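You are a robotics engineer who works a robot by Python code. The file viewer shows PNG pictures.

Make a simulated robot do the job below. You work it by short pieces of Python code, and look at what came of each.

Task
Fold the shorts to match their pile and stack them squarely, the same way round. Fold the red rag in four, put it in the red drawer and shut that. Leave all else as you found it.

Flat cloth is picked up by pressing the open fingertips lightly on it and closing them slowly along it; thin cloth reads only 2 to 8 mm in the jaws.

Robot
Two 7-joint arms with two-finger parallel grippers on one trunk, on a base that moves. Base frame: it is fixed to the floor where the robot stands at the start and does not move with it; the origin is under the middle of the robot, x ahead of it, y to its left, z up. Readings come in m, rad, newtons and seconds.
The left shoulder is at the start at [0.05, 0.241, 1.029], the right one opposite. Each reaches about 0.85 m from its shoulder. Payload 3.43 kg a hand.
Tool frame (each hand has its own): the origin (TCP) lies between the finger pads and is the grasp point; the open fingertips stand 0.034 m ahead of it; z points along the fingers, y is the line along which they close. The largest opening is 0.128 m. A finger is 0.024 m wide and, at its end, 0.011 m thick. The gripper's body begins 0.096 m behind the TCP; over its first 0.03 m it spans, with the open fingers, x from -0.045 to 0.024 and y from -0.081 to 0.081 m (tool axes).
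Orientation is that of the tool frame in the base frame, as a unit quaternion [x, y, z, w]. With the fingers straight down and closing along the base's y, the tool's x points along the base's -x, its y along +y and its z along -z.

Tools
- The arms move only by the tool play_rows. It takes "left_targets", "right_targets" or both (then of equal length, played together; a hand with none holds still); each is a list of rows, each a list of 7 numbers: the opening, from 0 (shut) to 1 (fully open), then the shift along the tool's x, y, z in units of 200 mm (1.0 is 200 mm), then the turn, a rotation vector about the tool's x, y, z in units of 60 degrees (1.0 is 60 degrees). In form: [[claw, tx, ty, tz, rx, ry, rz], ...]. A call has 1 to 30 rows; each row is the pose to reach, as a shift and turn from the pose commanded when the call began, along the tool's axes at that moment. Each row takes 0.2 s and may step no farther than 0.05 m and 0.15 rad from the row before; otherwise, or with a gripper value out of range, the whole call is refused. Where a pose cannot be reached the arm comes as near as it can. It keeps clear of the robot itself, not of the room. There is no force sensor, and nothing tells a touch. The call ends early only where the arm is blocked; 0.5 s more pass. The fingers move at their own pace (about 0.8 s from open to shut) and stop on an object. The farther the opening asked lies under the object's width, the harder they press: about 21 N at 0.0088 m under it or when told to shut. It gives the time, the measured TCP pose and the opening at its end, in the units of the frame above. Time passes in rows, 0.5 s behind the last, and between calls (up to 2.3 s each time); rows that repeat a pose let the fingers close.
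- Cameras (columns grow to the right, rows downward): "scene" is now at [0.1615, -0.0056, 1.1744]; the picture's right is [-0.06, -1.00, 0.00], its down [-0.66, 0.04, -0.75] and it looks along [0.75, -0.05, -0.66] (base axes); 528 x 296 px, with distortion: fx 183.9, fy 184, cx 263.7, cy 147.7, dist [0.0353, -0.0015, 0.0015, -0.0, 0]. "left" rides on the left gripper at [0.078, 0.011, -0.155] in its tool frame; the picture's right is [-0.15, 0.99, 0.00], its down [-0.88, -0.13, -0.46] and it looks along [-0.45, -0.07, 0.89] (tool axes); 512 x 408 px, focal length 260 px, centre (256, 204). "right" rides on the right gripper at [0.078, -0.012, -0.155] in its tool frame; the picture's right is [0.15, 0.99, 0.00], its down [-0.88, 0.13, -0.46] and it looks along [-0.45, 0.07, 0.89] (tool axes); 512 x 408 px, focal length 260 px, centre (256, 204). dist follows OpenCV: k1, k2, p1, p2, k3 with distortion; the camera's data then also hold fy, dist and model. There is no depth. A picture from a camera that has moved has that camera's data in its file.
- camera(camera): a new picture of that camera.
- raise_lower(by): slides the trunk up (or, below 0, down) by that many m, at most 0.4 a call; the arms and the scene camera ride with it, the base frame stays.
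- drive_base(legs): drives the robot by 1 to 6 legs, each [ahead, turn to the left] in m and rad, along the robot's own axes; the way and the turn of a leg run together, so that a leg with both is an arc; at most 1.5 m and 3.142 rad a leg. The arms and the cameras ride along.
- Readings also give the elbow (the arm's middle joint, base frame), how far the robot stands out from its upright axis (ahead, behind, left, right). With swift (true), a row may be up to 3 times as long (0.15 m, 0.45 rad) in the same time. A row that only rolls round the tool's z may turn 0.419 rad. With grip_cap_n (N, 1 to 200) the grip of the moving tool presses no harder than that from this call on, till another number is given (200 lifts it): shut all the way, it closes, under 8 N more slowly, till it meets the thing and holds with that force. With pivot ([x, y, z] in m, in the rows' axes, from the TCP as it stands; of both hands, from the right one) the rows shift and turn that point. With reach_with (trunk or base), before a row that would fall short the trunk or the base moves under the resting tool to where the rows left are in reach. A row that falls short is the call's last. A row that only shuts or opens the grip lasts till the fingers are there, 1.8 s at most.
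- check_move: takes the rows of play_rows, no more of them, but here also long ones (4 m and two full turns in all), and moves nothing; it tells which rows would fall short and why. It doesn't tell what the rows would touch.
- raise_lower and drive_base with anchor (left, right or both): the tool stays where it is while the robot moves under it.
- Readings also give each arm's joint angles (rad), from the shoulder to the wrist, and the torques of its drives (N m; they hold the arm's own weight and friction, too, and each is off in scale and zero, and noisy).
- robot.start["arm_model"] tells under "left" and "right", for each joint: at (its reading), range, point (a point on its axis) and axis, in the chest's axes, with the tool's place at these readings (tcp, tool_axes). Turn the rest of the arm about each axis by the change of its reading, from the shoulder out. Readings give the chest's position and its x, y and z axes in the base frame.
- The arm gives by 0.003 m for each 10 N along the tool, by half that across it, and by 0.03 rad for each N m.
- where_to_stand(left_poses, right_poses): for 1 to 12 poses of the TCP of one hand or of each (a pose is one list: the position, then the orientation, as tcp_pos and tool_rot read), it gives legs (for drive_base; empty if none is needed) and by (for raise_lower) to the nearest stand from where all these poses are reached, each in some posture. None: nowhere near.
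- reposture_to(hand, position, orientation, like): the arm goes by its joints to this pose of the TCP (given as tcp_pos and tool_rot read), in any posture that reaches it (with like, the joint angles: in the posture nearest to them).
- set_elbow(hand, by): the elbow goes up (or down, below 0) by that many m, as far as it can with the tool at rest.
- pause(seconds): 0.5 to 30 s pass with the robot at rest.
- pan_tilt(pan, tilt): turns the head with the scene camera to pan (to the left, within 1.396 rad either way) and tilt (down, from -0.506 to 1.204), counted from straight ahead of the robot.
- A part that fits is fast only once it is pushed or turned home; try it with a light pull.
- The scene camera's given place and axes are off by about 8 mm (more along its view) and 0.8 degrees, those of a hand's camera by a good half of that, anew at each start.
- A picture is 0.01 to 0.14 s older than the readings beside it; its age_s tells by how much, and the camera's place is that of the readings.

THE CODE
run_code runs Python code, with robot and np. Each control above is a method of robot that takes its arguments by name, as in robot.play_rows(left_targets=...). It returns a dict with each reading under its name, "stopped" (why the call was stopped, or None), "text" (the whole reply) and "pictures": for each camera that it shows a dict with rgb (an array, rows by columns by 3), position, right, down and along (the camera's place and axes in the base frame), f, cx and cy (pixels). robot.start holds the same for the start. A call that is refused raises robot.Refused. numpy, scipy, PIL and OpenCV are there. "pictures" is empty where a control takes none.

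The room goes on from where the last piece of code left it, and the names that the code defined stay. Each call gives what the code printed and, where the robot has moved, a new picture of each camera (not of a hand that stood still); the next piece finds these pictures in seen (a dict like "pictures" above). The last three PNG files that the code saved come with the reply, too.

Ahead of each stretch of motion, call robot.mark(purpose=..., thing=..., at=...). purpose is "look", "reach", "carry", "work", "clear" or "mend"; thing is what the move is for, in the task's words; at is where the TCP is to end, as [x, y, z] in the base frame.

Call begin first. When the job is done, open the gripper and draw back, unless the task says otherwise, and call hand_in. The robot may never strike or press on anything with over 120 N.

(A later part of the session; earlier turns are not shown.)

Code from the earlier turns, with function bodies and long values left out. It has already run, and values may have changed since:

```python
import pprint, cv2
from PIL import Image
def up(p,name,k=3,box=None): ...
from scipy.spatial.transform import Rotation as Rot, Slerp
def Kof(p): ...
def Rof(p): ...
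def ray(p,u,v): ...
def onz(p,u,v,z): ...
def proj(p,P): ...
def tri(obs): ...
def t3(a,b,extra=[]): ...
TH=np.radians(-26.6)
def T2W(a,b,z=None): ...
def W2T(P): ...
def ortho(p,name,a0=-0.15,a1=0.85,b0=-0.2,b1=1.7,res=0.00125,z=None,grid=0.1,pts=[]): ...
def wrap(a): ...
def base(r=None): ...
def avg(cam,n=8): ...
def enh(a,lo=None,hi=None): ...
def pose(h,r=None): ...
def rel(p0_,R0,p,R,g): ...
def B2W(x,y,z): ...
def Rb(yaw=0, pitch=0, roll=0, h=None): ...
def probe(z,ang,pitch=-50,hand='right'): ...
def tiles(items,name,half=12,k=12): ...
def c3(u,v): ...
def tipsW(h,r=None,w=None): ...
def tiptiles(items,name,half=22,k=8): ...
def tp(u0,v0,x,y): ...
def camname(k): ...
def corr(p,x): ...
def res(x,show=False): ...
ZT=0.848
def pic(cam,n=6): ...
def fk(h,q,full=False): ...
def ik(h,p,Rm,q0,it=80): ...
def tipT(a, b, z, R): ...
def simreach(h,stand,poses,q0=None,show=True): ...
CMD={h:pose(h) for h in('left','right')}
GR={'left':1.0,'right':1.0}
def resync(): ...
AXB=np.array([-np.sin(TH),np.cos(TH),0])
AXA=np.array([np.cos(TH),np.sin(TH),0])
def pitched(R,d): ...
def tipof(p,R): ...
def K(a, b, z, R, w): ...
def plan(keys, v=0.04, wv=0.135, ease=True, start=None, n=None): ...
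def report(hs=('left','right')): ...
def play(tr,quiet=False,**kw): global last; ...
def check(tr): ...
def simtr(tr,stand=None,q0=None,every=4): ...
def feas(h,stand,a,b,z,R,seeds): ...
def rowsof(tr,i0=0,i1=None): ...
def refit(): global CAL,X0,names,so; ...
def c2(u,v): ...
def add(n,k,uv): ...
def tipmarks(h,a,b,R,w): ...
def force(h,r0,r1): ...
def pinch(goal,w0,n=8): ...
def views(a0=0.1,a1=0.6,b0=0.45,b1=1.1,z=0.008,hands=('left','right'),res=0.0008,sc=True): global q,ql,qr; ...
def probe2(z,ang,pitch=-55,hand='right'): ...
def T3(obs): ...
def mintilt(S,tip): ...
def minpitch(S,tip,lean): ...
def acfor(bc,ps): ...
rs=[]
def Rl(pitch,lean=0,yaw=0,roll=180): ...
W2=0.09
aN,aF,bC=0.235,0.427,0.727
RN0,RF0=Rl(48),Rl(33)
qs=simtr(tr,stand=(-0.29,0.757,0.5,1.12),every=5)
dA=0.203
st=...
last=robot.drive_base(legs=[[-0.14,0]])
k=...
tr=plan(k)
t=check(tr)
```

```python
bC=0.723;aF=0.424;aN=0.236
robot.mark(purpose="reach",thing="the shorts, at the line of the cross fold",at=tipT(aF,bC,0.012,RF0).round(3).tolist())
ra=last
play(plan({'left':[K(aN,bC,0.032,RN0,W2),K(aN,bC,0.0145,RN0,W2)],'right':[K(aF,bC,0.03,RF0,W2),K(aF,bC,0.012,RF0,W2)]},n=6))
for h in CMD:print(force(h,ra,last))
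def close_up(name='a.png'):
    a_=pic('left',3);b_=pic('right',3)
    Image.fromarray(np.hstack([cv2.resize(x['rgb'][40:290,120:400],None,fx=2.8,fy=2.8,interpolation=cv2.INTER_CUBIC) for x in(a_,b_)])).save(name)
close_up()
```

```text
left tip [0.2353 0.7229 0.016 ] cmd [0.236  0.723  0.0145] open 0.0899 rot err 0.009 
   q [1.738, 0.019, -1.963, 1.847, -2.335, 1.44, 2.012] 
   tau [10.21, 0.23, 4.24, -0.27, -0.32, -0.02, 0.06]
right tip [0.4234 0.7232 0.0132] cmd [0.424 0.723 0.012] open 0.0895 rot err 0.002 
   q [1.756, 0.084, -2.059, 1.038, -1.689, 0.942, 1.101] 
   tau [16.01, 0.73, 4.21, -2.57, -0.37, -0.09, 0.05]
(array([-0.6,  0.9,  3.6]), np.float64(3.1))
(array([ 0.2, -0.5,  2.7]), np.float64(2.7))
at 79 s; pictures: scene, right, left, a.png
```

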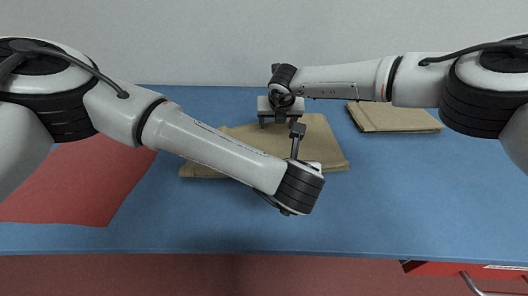

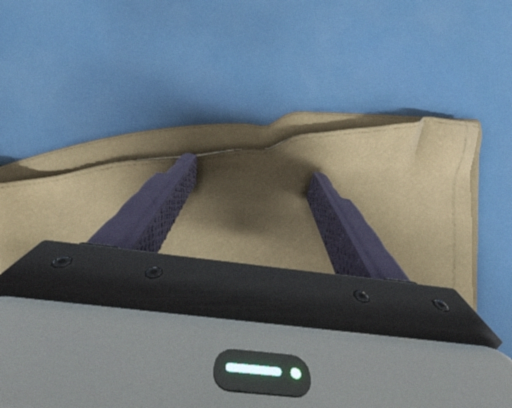

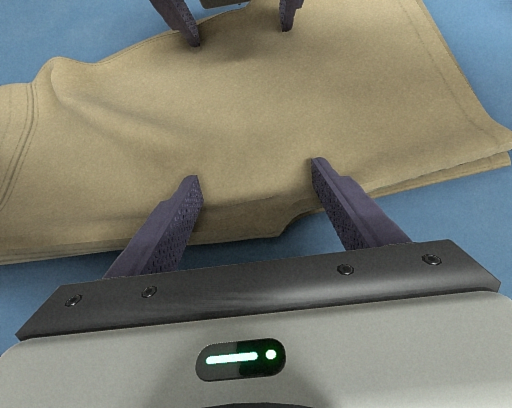

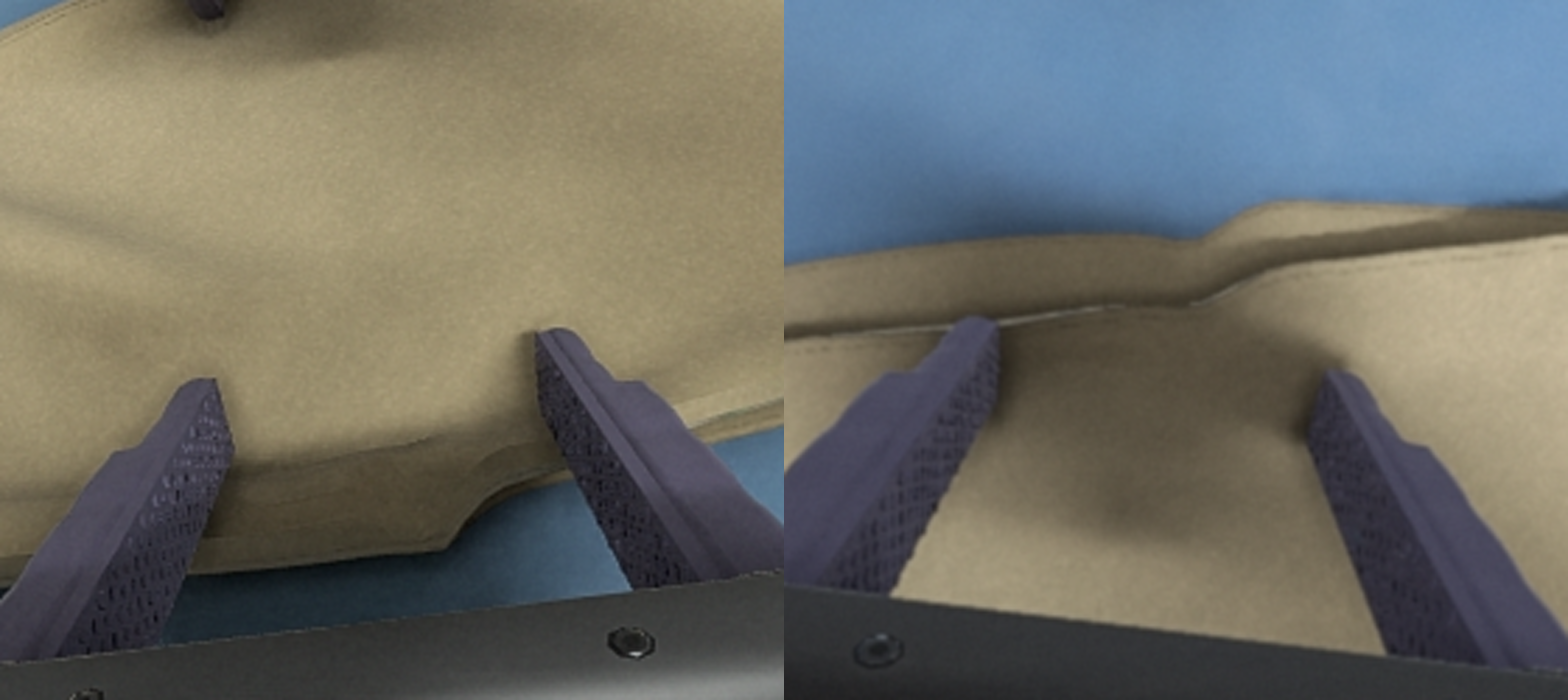

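```python
robot.mark(purpose="work",thing="the shorts: pinch the cross fold",at=tipT(aF,bC,0.009,RF0).round(3).tolist())
pinch({'left':(aN,bC,0.0112,RN0),'right':(aF,bC,0.0085,RF0)},W2,n=12)
for h in CMD:print(force(h,ra,last))
close_up()
```

```text
left tip [0.2362 0.7217 0.0163] cmd [0.236  0.723  0.0112] open 0.0082 rot err 0.013 
   q [1.735, 0.024, -1.963, 1.848, -2.351, 1.433, 2.007] 
   tau [8.16, 0.79, 2.25, 0.46, 0.89, 0.08, 0.0]
right tip [0.4233 0.7238 0.0135] cmd [0.424  0.723  0.0085] open 0.0112 rot err 0.009 
   q [1.754, 0.089, -2.056, 1.04, -1.691, 0.937, 1.098] 
   tau [13.19, 0.41, 3.02, -2.24, 0.18, 0.34, 0.07]
(array([ 0.9, -1.8,  7.3]), np.float64(8.1))
(array([-0.7, -0.7,  7.3]), np.float64(6.9))
at 86 s; pictures: scene, right, left, a.png
```

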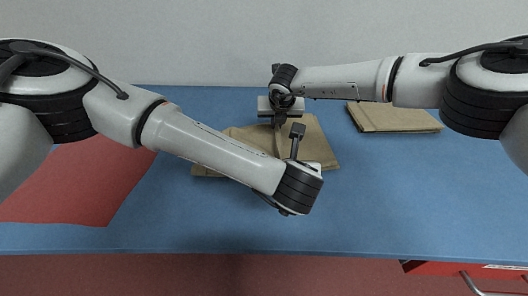

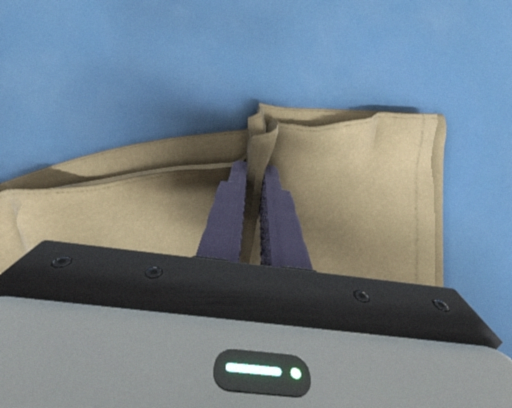

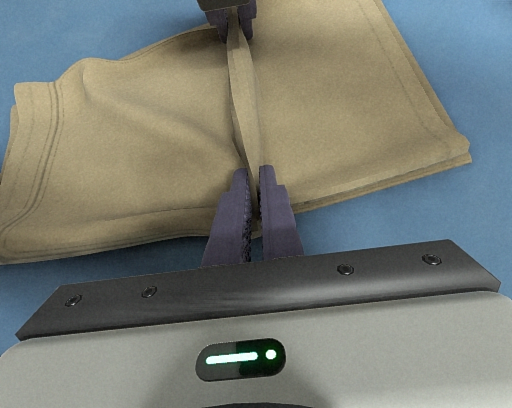

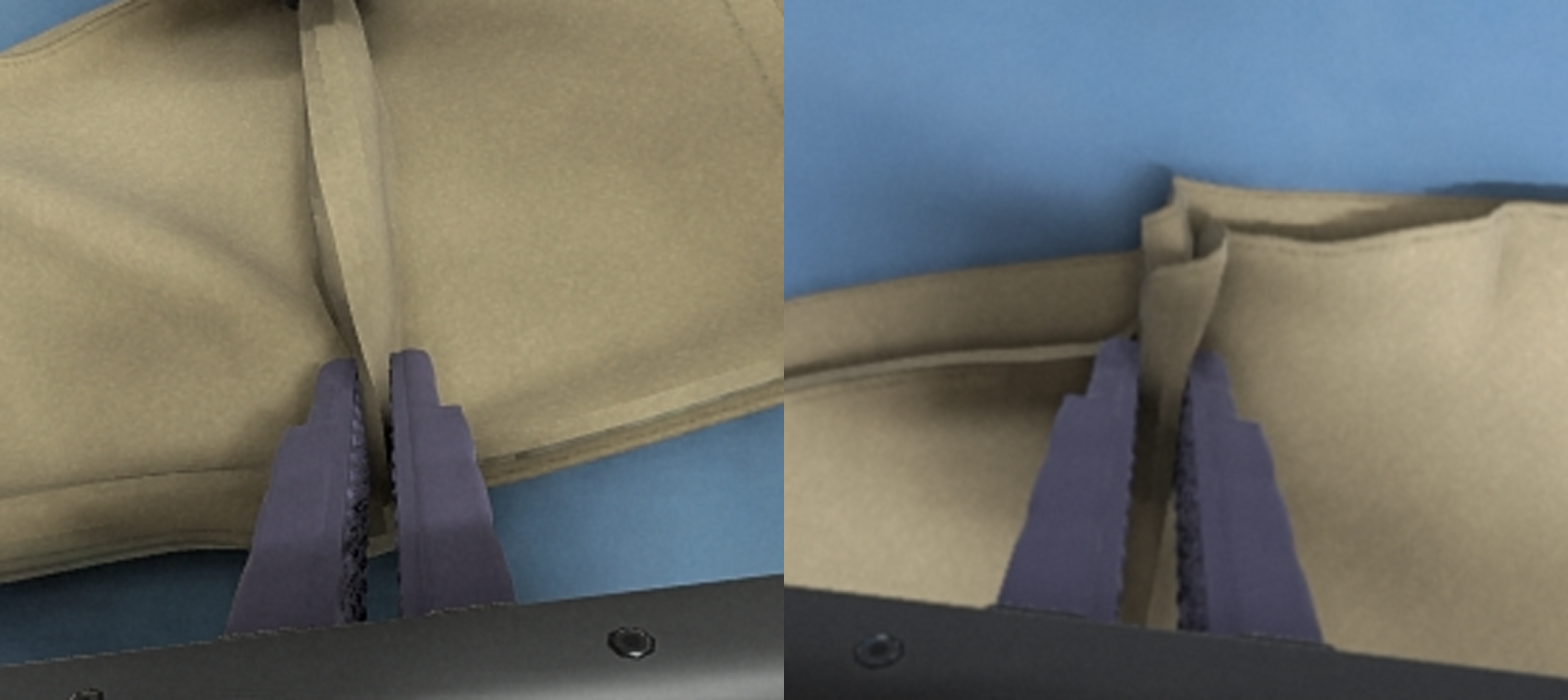

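```python
robot.mark(purpose="work",thing="the shorts: lift at the cross fold so both halves hang",at=tipT(aF,bC,0.30,Rl(42)).round(3).tolist())
k={'left':[K(aN,bC,0.10,Rl(48),0),K(aN,bC,0.30,Rl(52),0)],'right':[K(aF,bC,0.10,Rl(34),0),K(aF,bC,0.30,Rl(40),0)]}
tr=plan(k,v=0.025);t=check(tr)
if 'short' not in t: play(tr)
q=pic('scene');up(q,'s.png');close_up()
```

```text
14 rows: every row is in reach
left tip [0.2361 0.7229 0.2996] cmd [0.236 0.723 0.3  ] open 0.0067 rot err 0.004 
   q [2.175, 0.117, -1.527, 1.703, -1.866, 1.609, 1.566] 
   tau [11.38, 2.62, 4.95, -1.9, -0.89, -0.14, 0.11]
right tip [0.4234 0.7227 0.3001] cmd [0.424 0.723 0.3  ] open 0.0104 rot err 0.005 
   q [2.138, 0.042, -1.843, 0.824, -1.482, 1.285, 0.792] 
   tau [16.68, 2.63, 4.01, -4.02, -0.72, -0.62, 0.1]
at 92 s; pictures: scene, right, left, s.png, a.png
```

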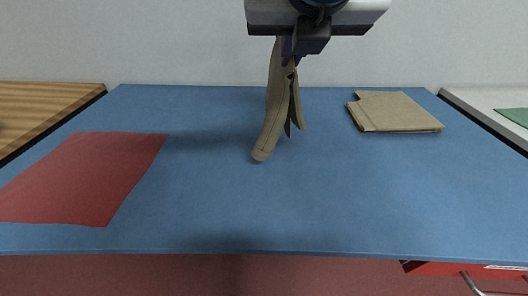

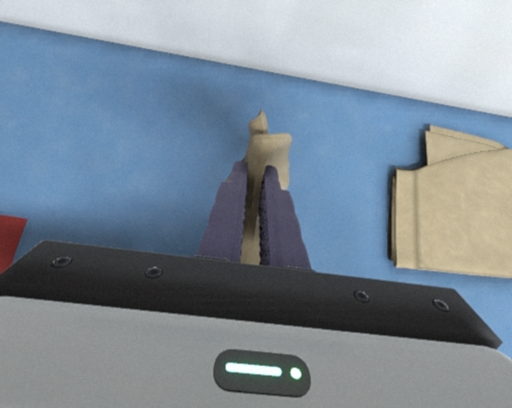

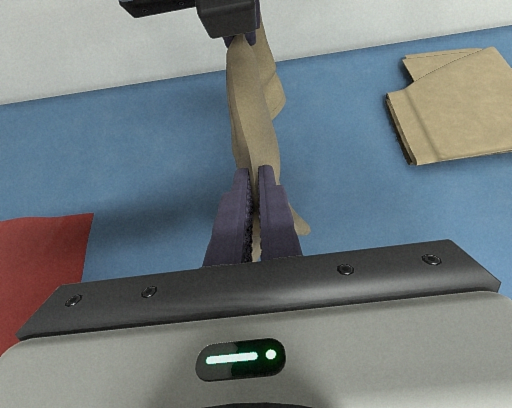

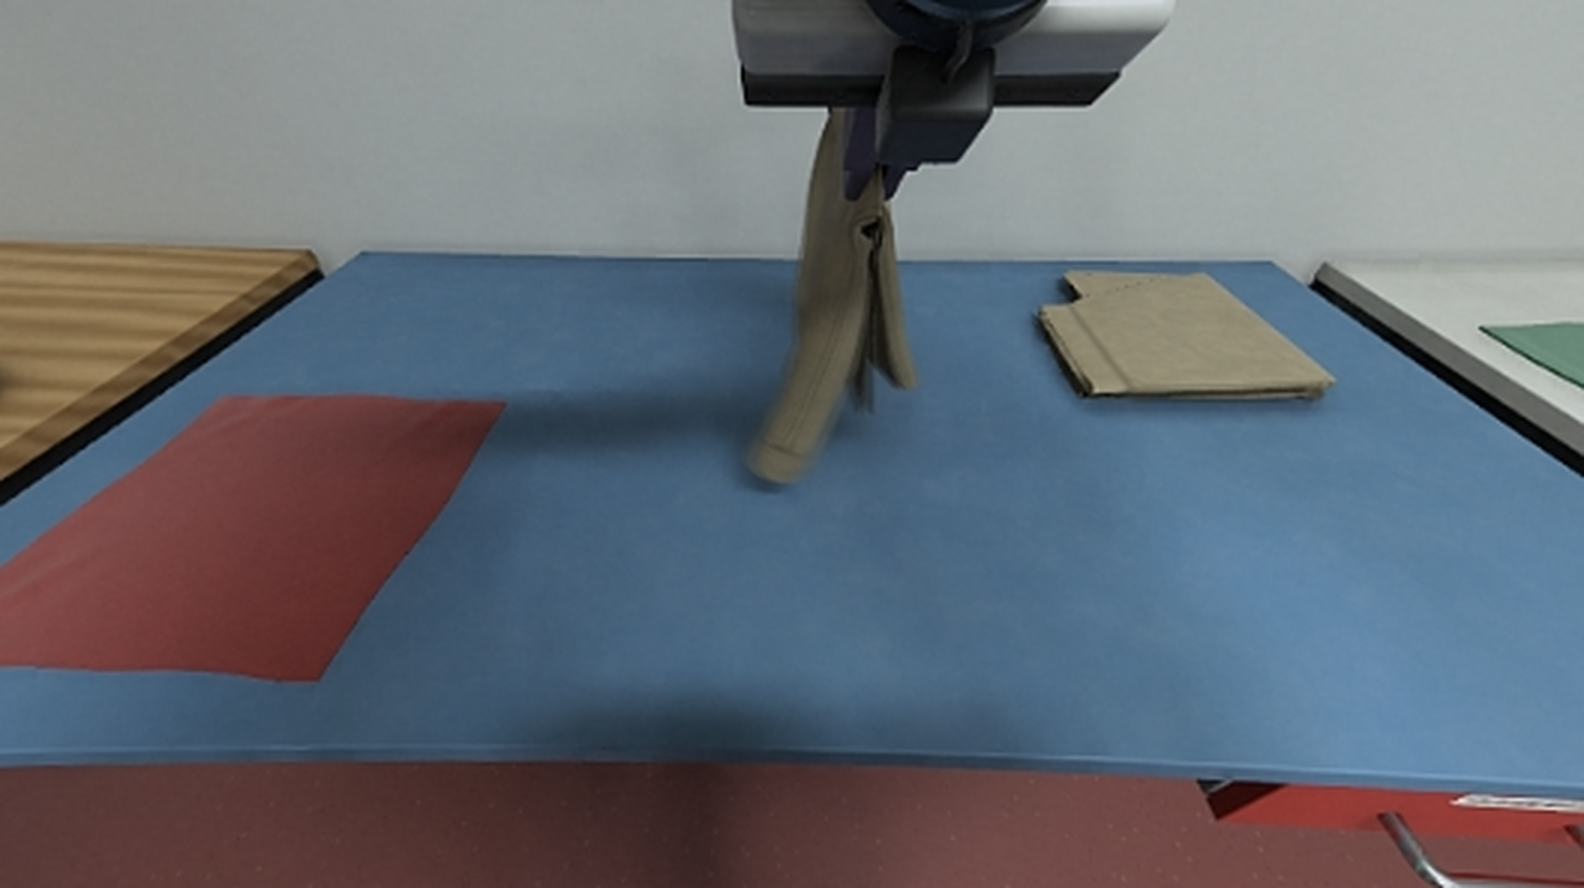

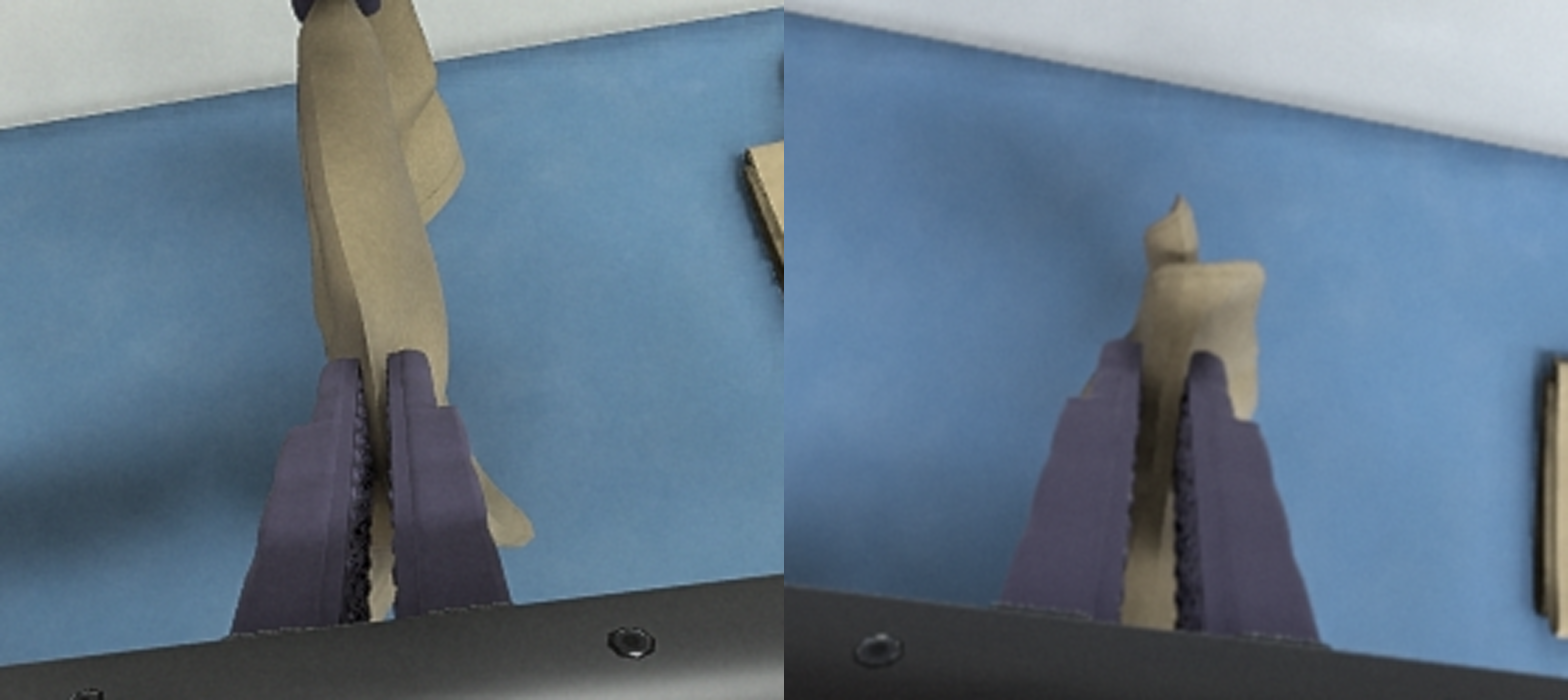

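```python
q7=pic('scene',1);ql7=pic('left',2);qr7=pic('right',2)
up(q7,'s.png',8,(225,25,335,175))
def ona(p,u,v,a):
    r_=ray(p,u,v);o=np.array(p['position']);t=(a-W2T(o)[0])/(r_@AXA);x=W2T(o+t*r_);x[2]-=ZT;return x.round(3)
print(ona(q7,*c3(775,482),0.195),ona(q7,*c3(908,387),0.225),ona(q7,*c3(862,410),0.225))
ims=[]
for x in(ql7,qr7,q7):
    ortho(x,'t.png',a0=0.33,a1=0.75,b0=0.1,b1=0.5,res=0.0008,z=ZT+0.024,grid=0.05);ims.append(np.array(Image.open('t.png')))
Image.fromarray(np.hstack(ims)).save('t.png')
dA=0.2
def laykeys(dA):
    return {'left':[K(aN+dA,0.455,0.245,Rl(55,20),0),K(aN+dA,0.36,0.18,Rl(52,22),0),K(aN+dA,0.27,0.11,Rl(50,8),0),K(aN+dA,0.20,0.05,Rl(48,-5),0),K(aN+dA,0.15,0.075,Rl(48,-15),0)],
   'right':[K(aF+dA,0.455,0.245,Rl(55,28),0),K(aF+dA,0.36,0.18,Rl(47,25),0),K(aF+dA,0.27,0.11,Rl(40,12),0),K(aF+dA,0.20,0.05,Rl(36,5),0),K(aF+dA,0.15,0.075,Rl(36,0),0)]}
for bc,ps in((0.39,0),(0.37,0),(0.35,0),(0.39,-4)):
    print(bc,ps)
    st={'left':K(aN+0.12,bc-0.037,0.30,Rl(52),0),'right':K(aF+0.12,bc-0.037,0.30,Rl(40),0)}
    simtr(plan(laykeys(dA),start=st),stand=(-0.167,bc,ps,1.12),every=100)
```

```text
[0.195 0.782 0.073] [0.225 0.678 0.15 ] [0.225 0.712 0.126]
0.39 0
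l 0 [0.37 0.37 0.3 ] err 0.000 [ 2.17  0.18 -1.55  1.74 -1.88  1.6   1.54] elb [0.14 0.67 1.29]
l 14 [0.44 0.16 0.06] err 0.004 [ 1.48 -0.37 -1.57  1.03 -2.49  1.27  1.63] elb [0.16 0.5  1.09]
l 15 [0.44 0.15 0.07] err 0.007 [ 1.5  -0.37 -1.57  1.03 -2.47  1.23  1.66] elb [0.16 0.5  1.1 ]
r 0 [0.55 0.37 0.3 ] err 0.000 [ 2.1  -0.03 -1.83  0.73 -1.49  1.24  0.8 ] elb [0.15 0.18 1.27]
r 15 [0.62 0.15 0.07] err 0.000 [ 1.74  0.34 -1.95  0.75 -1.5   0.9   0.46] elb [0.18 0.06 1.16]
0.37 0
l 0 [0.37 0.35 0.3 ] err 0.000 [ 2.17  0.19 -1.55  1.75 -1.88  1.6   1.54] elb [0.14 0.65 1.29]
l 15 [0.44 0.15 0.07] err 0.000 [ 1.64 -0.35 -1.74  1.08 -2.28  1.18  1.77] elb [0.17 0.49 1.14]
r 0 [0.55 0.35 0.3 ] err 0.000 [ 2.1  -0.04 -1.83  0.72 -1.48  1.24  0.8 ] elb [0.15 0.16 1.27]
r 15 [0.62 0.15 0.07] err 0.000 [ 1.74  0.3  -1.96  0.74 -1.5   0.9   0.5 ] elb [0.18 0.05 1.16]
0.35 0
l 0 [0.37 0.34 0.3 ] err 0.000 [ 2.17  0.19 -1.55  1.76 -1.88  1.6   1.54] elb [0.14 0.63 1.29]
l 15 [0.44 0.15 0.07] err 0.000 [ 1.64 -0.27 -1.74  1.18 -2.31  1.2   1.79] elb [0.18 0.49 1.14]
r 0 [0.55 0.34 0.3 ] err 0.000 [ 2.1  -0.05 -1.83  0.71 -1.48  1.24  0.79] elb [0.15 0.14 1.27]
r 3 [0.61 0.44 0.27] err 0.002 [ 1.88 -0.37 -1.76  0.21 -1.55  0.92  0.85] elb [0.15 0.24 1.2 ]
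r 15 [0.62 0.15 0.07] err 0.000 [ 1.73  0.27 -1.92  0.73 -1.55  0.92  0.54] elb [0.18 0.04 1.16]
0.39 -4
l 0 [0.37 0.37 0.3 ] err 0.000 [ 2.18  0.25 -1.56  1.8  -1.88  1.65  1.57] elb [0.15 0.67 1.29]
l 15 [0.44 0.15 0.07] err 0.000 [ 1.65 -0.33 -1.75  1.06 -2.28  1.2   1.79] elb [0.18 0.49 1.14]
r 0 [0.55 0.37 0.3 ] err 0.000 [ 2.07 -0.19 -1.8   0.52 -1.46  1.24  0.68] elb [0.14 0.2  1.26]
r 2 [0.6  0.43 0.28] err 0.004 [ 1.93 -0.37 -1.72  0.22 -1.52  1.03  0.7 ] elb [0.14 0.26 1.22]
r 3 [0.62 0.45 0.26] err 0.003 [ 1.87 -0.37 -1.69  0.22 -1.57  0.9   0.79] elb [0.14 0.26 1.2 ]
r 15 [0.62 0.15 0.07] err 0.000 [ 1.66  0.17 -1.8   0.52 -1.53  0.94  0.33] elb [0.17 0.09 1.14]
at 92 s; pictures: s.png, t.png
```

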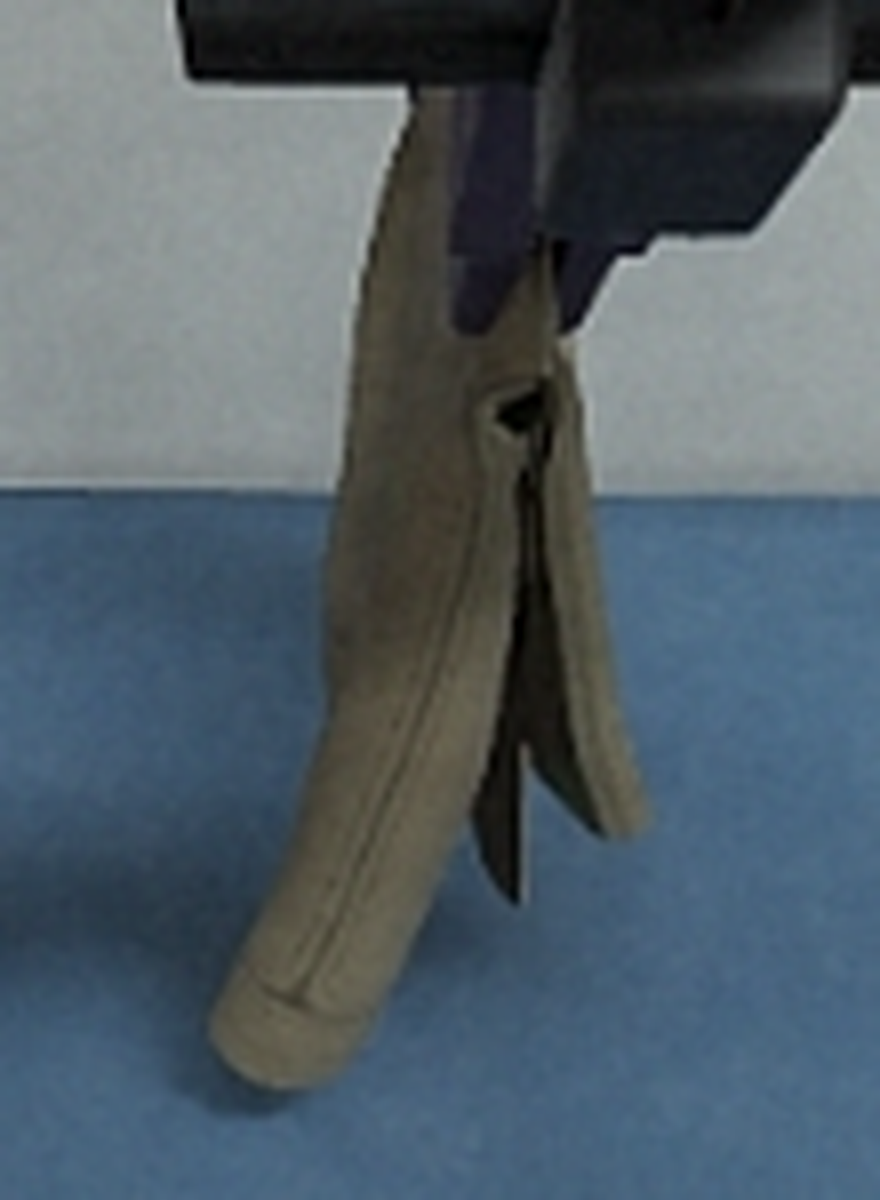

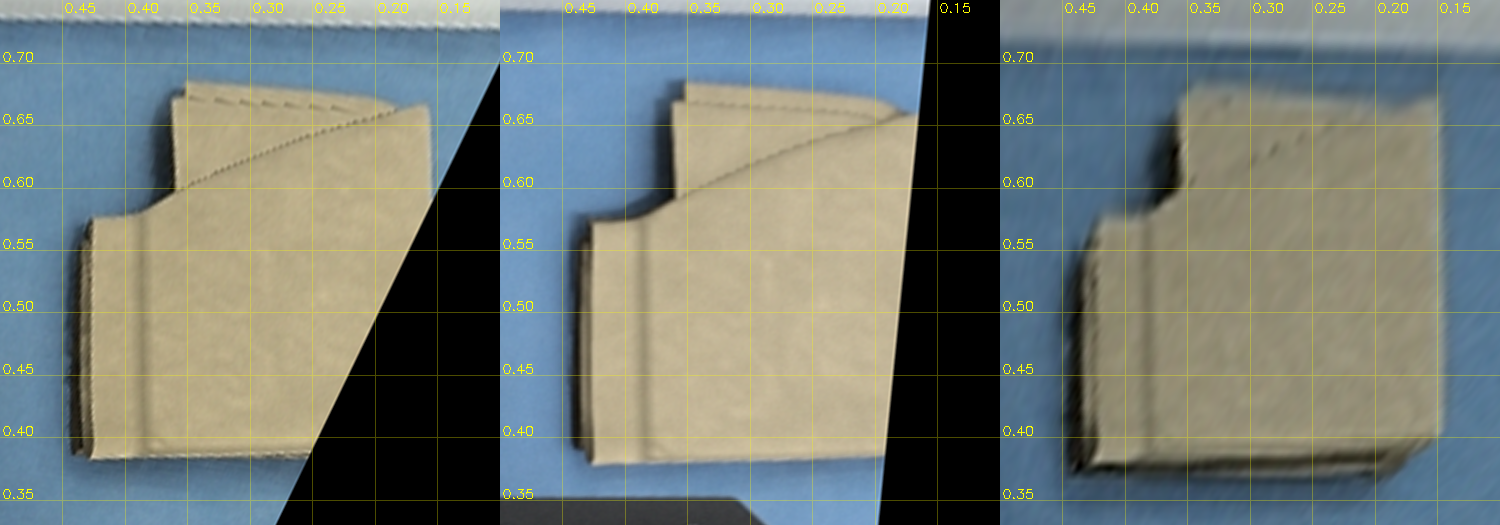

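```python
dA=0.195
robot.mark(purpose="carry",thing="the folded shorts, to their pile",at=tipT(aF+0.12,0.33,0.30,Rl(40)).round(3).tolist())
def legs_to(a,b,yaw,back=False):
    g=T2W(a,b);bb=base();d=g[:2]-bb[:2];h=np.arctan2(d[1],d[0])+(np.pi if back else 0);L=float(np.linalg.norm(d))
    return [[0,float(wrap(h-bb[2]))],[-L if back else L,0],[0,float(wrap(TH+np.radians(yaw)-h))]]
def where(): print('base',W2T(base()[:2]).round(4),'yaw %.2f'%np.degrees(wrap(base()[2]-TH)),'zc',last['chest position'][2],'stopped',last['stopped'])
legs=legs_to(-0.265,0.368,0);print(legs)
last=robot.drive_base(legs=legs);resync();where();report()
```

```text
[[0, -1.523186266943798], [0.3927030553730784, 0], [0, 1.5169286859133067]]
base [-0.277   0.3565] yaw -4.34 zc 1.1186 stopped None
left tip [0.2393 0.2748 0.2991] cmd [0.2393 0.2748 0.2991] open 0.0065 rot err 0.000 
   q [2.175, 0.113, -1.529, 1.703, -1.866, 1.613, 1.573] 
   tau [11.15, 3.16, 5.03, -2.1, -0.71, -0.04, 0.1]
right tip [0.4266 0.258  0.2993] cmd [0.4266 0.258  0.2993] open 0.0097 rot err 0.000 
   q [2.136, 0.045, -1.841, 0.829, -1.485, 1.281, 0.792] 
   tau [16.45, 1.82, 4.14, -4.49, -0.81, -0.54, 0.07]
at 102 s; pictures: scene, right, left
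```

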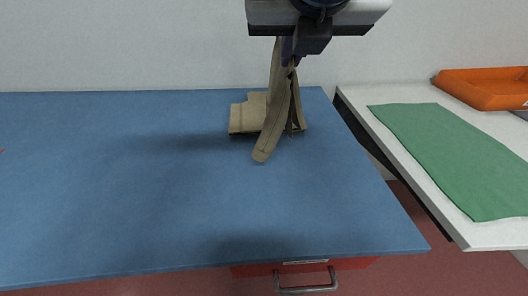

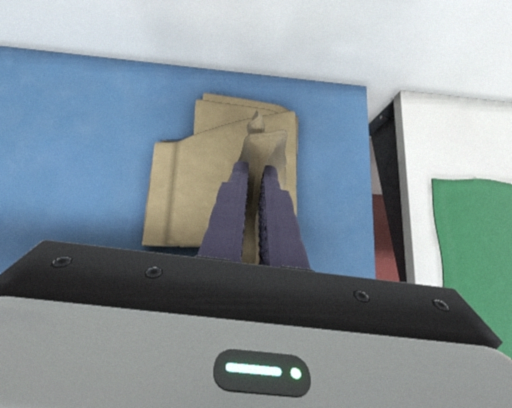

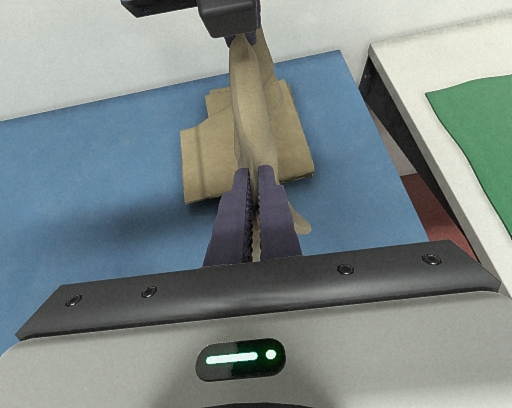

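```python
last=robot.drive_base(legs=[[0.108,float(np.radians(6.5))]]);resync();where();report()
tr=plan(laykeys(dA));check(tr)
q=pic('scene',2);ql=pic('left',2);qr=pic('right',2);up(q,'s.png')
ims=[]
for x in(ql,qr,q):
    ortho(x,'t.png',a0=0.33,a1=0.75,b0=0.1,b1=0.5,res=0.0008,z=ZT+0.024,grid=0.05);ims.append(np.array(Image.open('t.png')))
Image.fromarray(np.hstack(ims)).save('t.png')
```

```text
base [-0.1677  0.3585] yaw 1.85 zc 1.1186 stopped None
left tip [0.3551 0.3329 0.2991] cmd [0.3551 0.3329 0.2991] open 0.0065 rot err 0.000 
   q [2.175, 0.113, -1.529, 1.705, -1.868, 1.613, 1.573] 
   tau [11.08, 3.22, 5.05, -2.38, -0.74, 0.01, 0.06]
right tip [0.5429 0.3374 0.2994] cmd [0.5429 0.3374 0.2994] open 0.0095 rot err 0.000 
   q [2.136, 0.045, -1.841, 0.829, -1.485, 1.281, 0.794] 
   tau [16.96, 2.4, 4.23, -3.76, -0.78, -0.67, 0.1]
16 rows: left hand would fall short: row 15, 16 (row 15: the arm would meet the robot's body; short by 0.018 m and 0.052 rad; no clear posture reaches the last pose from here; it does with the tool turned by [-0.209, -0.14, -0.087] rad about the base axes; with reach_with the robot looks for a place from which the rows are in reach)
at 110 s; pictures: scene, right, left, s.png, t.png
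```

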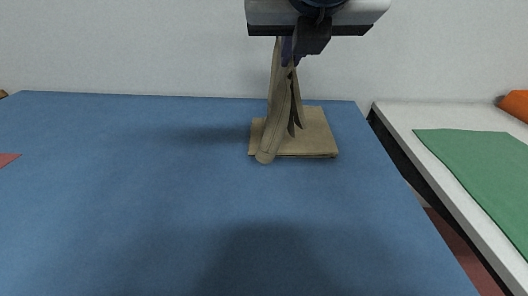

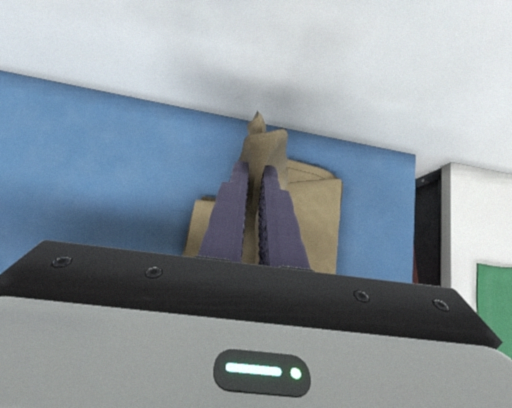

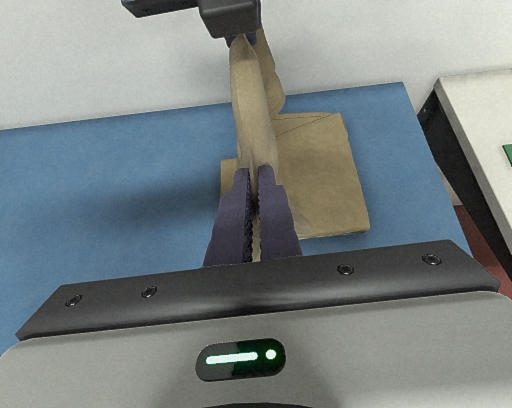

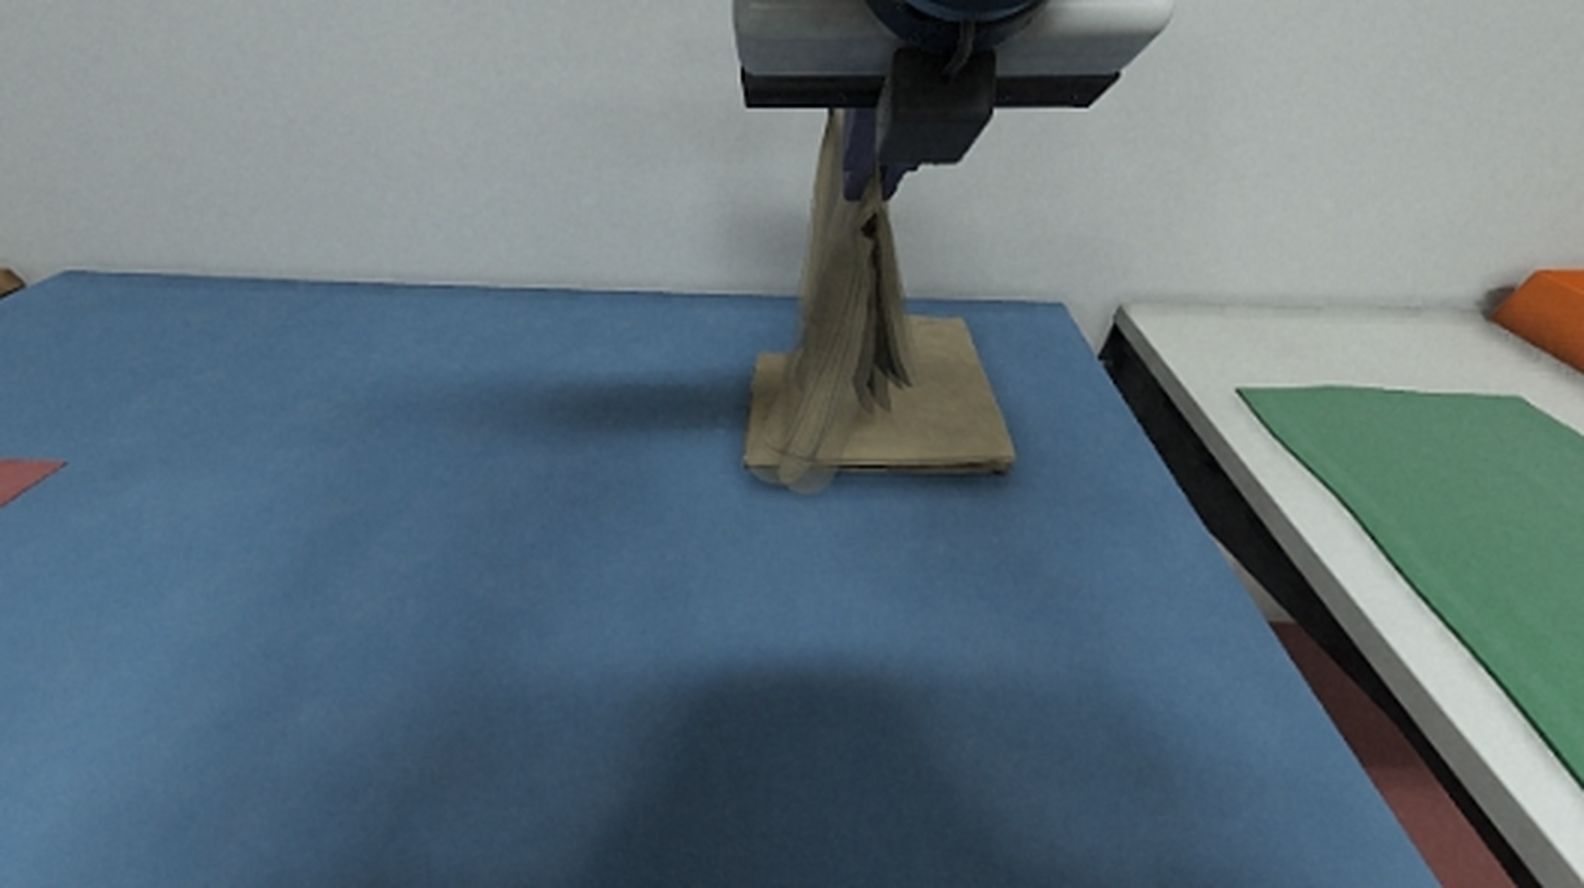

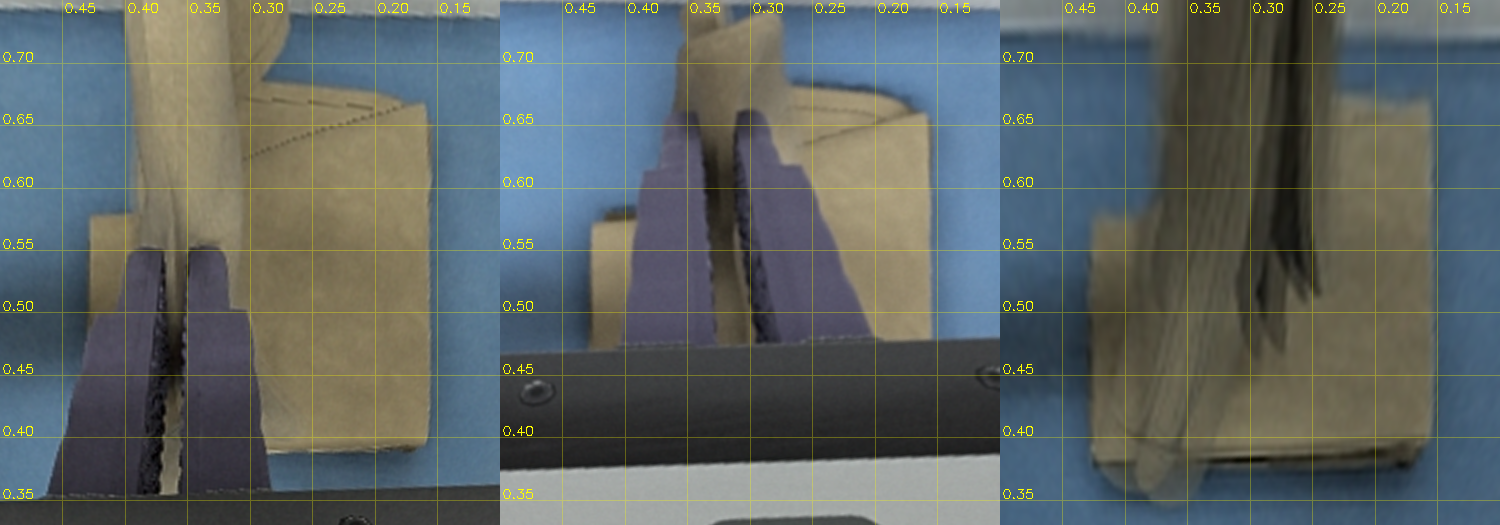

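```python
robot.mark(purpose="carry",thing="the folded shorts, onto their pile",at=tipT(aF+dA,0.40,0.20,Rl(50,28)).round(3).tolist())
k={'left':[K(aN+dA-0.012,0.44,0.275,Rl(55,20),0),K(aN+dA,0.455,0.23,Rl(55,27),0),K(aN+dA,0.40,0.195,Rl(54,28),0)],
   'right':[K(aF+dA-0.012,0.44,0.275,Rl(52,24),0),K(aF+dA,0.455,0.23,Rl(53,29),0),K(aF+dA,0.40,0.195,Rl(49,29),0)]}
tr=plan(k,v=0.025);t=check(tr)
if 'short' not in t: play(tr)
q=pic('scene',2);up(q,'s.png',7,(170,40,380,190))
```

```text
12 rows: every row is in reach
left tip [0.4317 0.4004 0.1947] cmd [0.431 0.4   0.195] open 0.0063 rot err 0.007 
   q [2.023, 0.068, -1.845, 1.66, -2.126, 1.597, 1.312] 
   tau [12.74, 2.41, 4.63, -1.3, -0.8, 0.27, 0.08]
right tip [0.6191 0.4008 0.1949] cmd [0.619 0.4   0.195] open 0.0099 rot err 0.002 
   q [1.864, 0.113, -1.89, 0.922, -1.691, 0.675, 1.292] 
   tau [18.93, 1.04, 5.02, -3.67, -0.64, -0.64, 0.13]
at 113 s; pictures: scene, right, left, s.png
```

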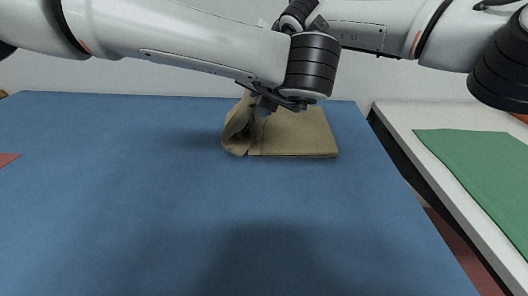

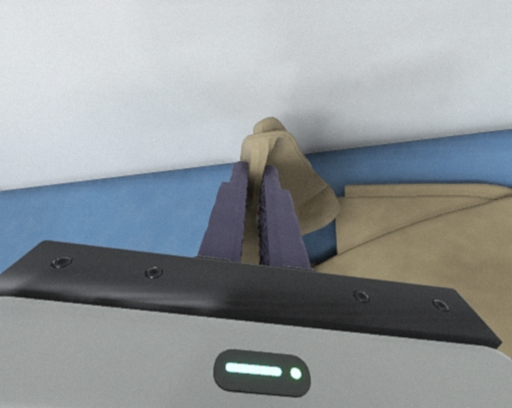

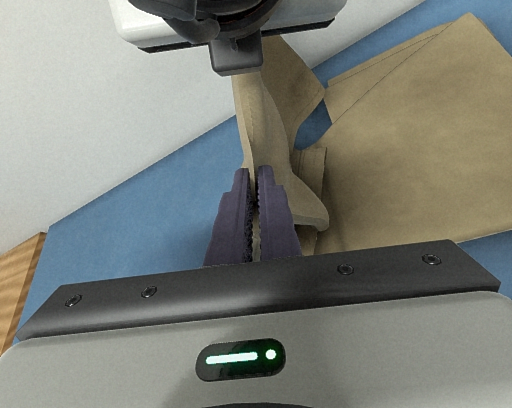

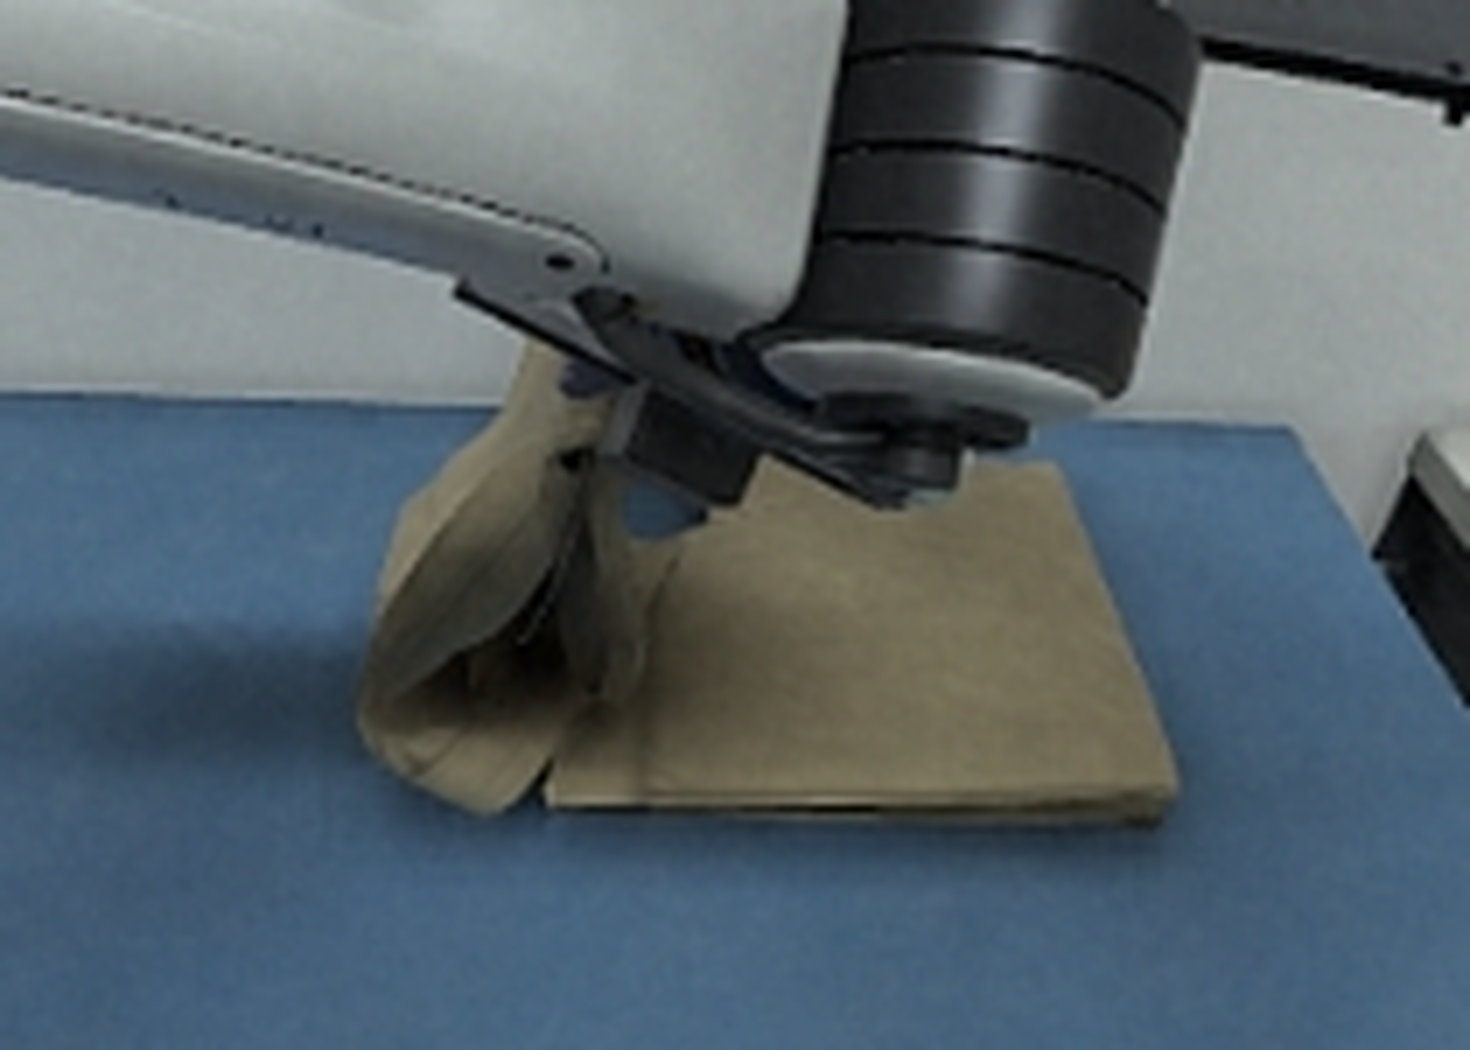

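```python
robot.mark(purpose="mend",thing="the shorts: free the curled waistband",at=tipT(aF+dA,0.465,0.27,Rl(56,22)).round(3).tolist())
k={'left':[K(aN+dA,0.43,0.255,Rl(55,22),0),K(aN+dA,0.46,0.272,Rl(56,18),0)],
   'right':[K(aF+dA,0.43,0.255,Rl(54,25),0),K(aF+dA,0.46,0.272,Rl(57,23),0)]}
tr=plan(k,v=0.02);t=check(tr)
if 'short' not in t: play(tr)
q=pic('scene',3);up(q,'s.png',7,(150,20,360,190))
```

```text
8 rows: every row is in reach
left tip [0.432  0.4606 0.2717] cmd [0.431 0.46  0.272] open 0.0065 rot err 0.005 
   q [2.126, 0.361, -1.73, 1.803, -2.068, 1.522, 1.237] 
   tau [12.97, -0.56, 5.18, -1.73, -0.7, -0.07, 0.09]
right tip [0.6192 0.4602 0.2718] cmd [0.619 0.46  0.272] open 0.0099 rot err 0.003 
   q [1.941, -0.173, -1.894, 0.632, -1.735, 0.806, 1.286] 
   tau [17.95, 3.17, 3.05, -4.13, -0.92, -0.8, 0.1]
at 117 s; pictures: scene, right, left, s.png
```

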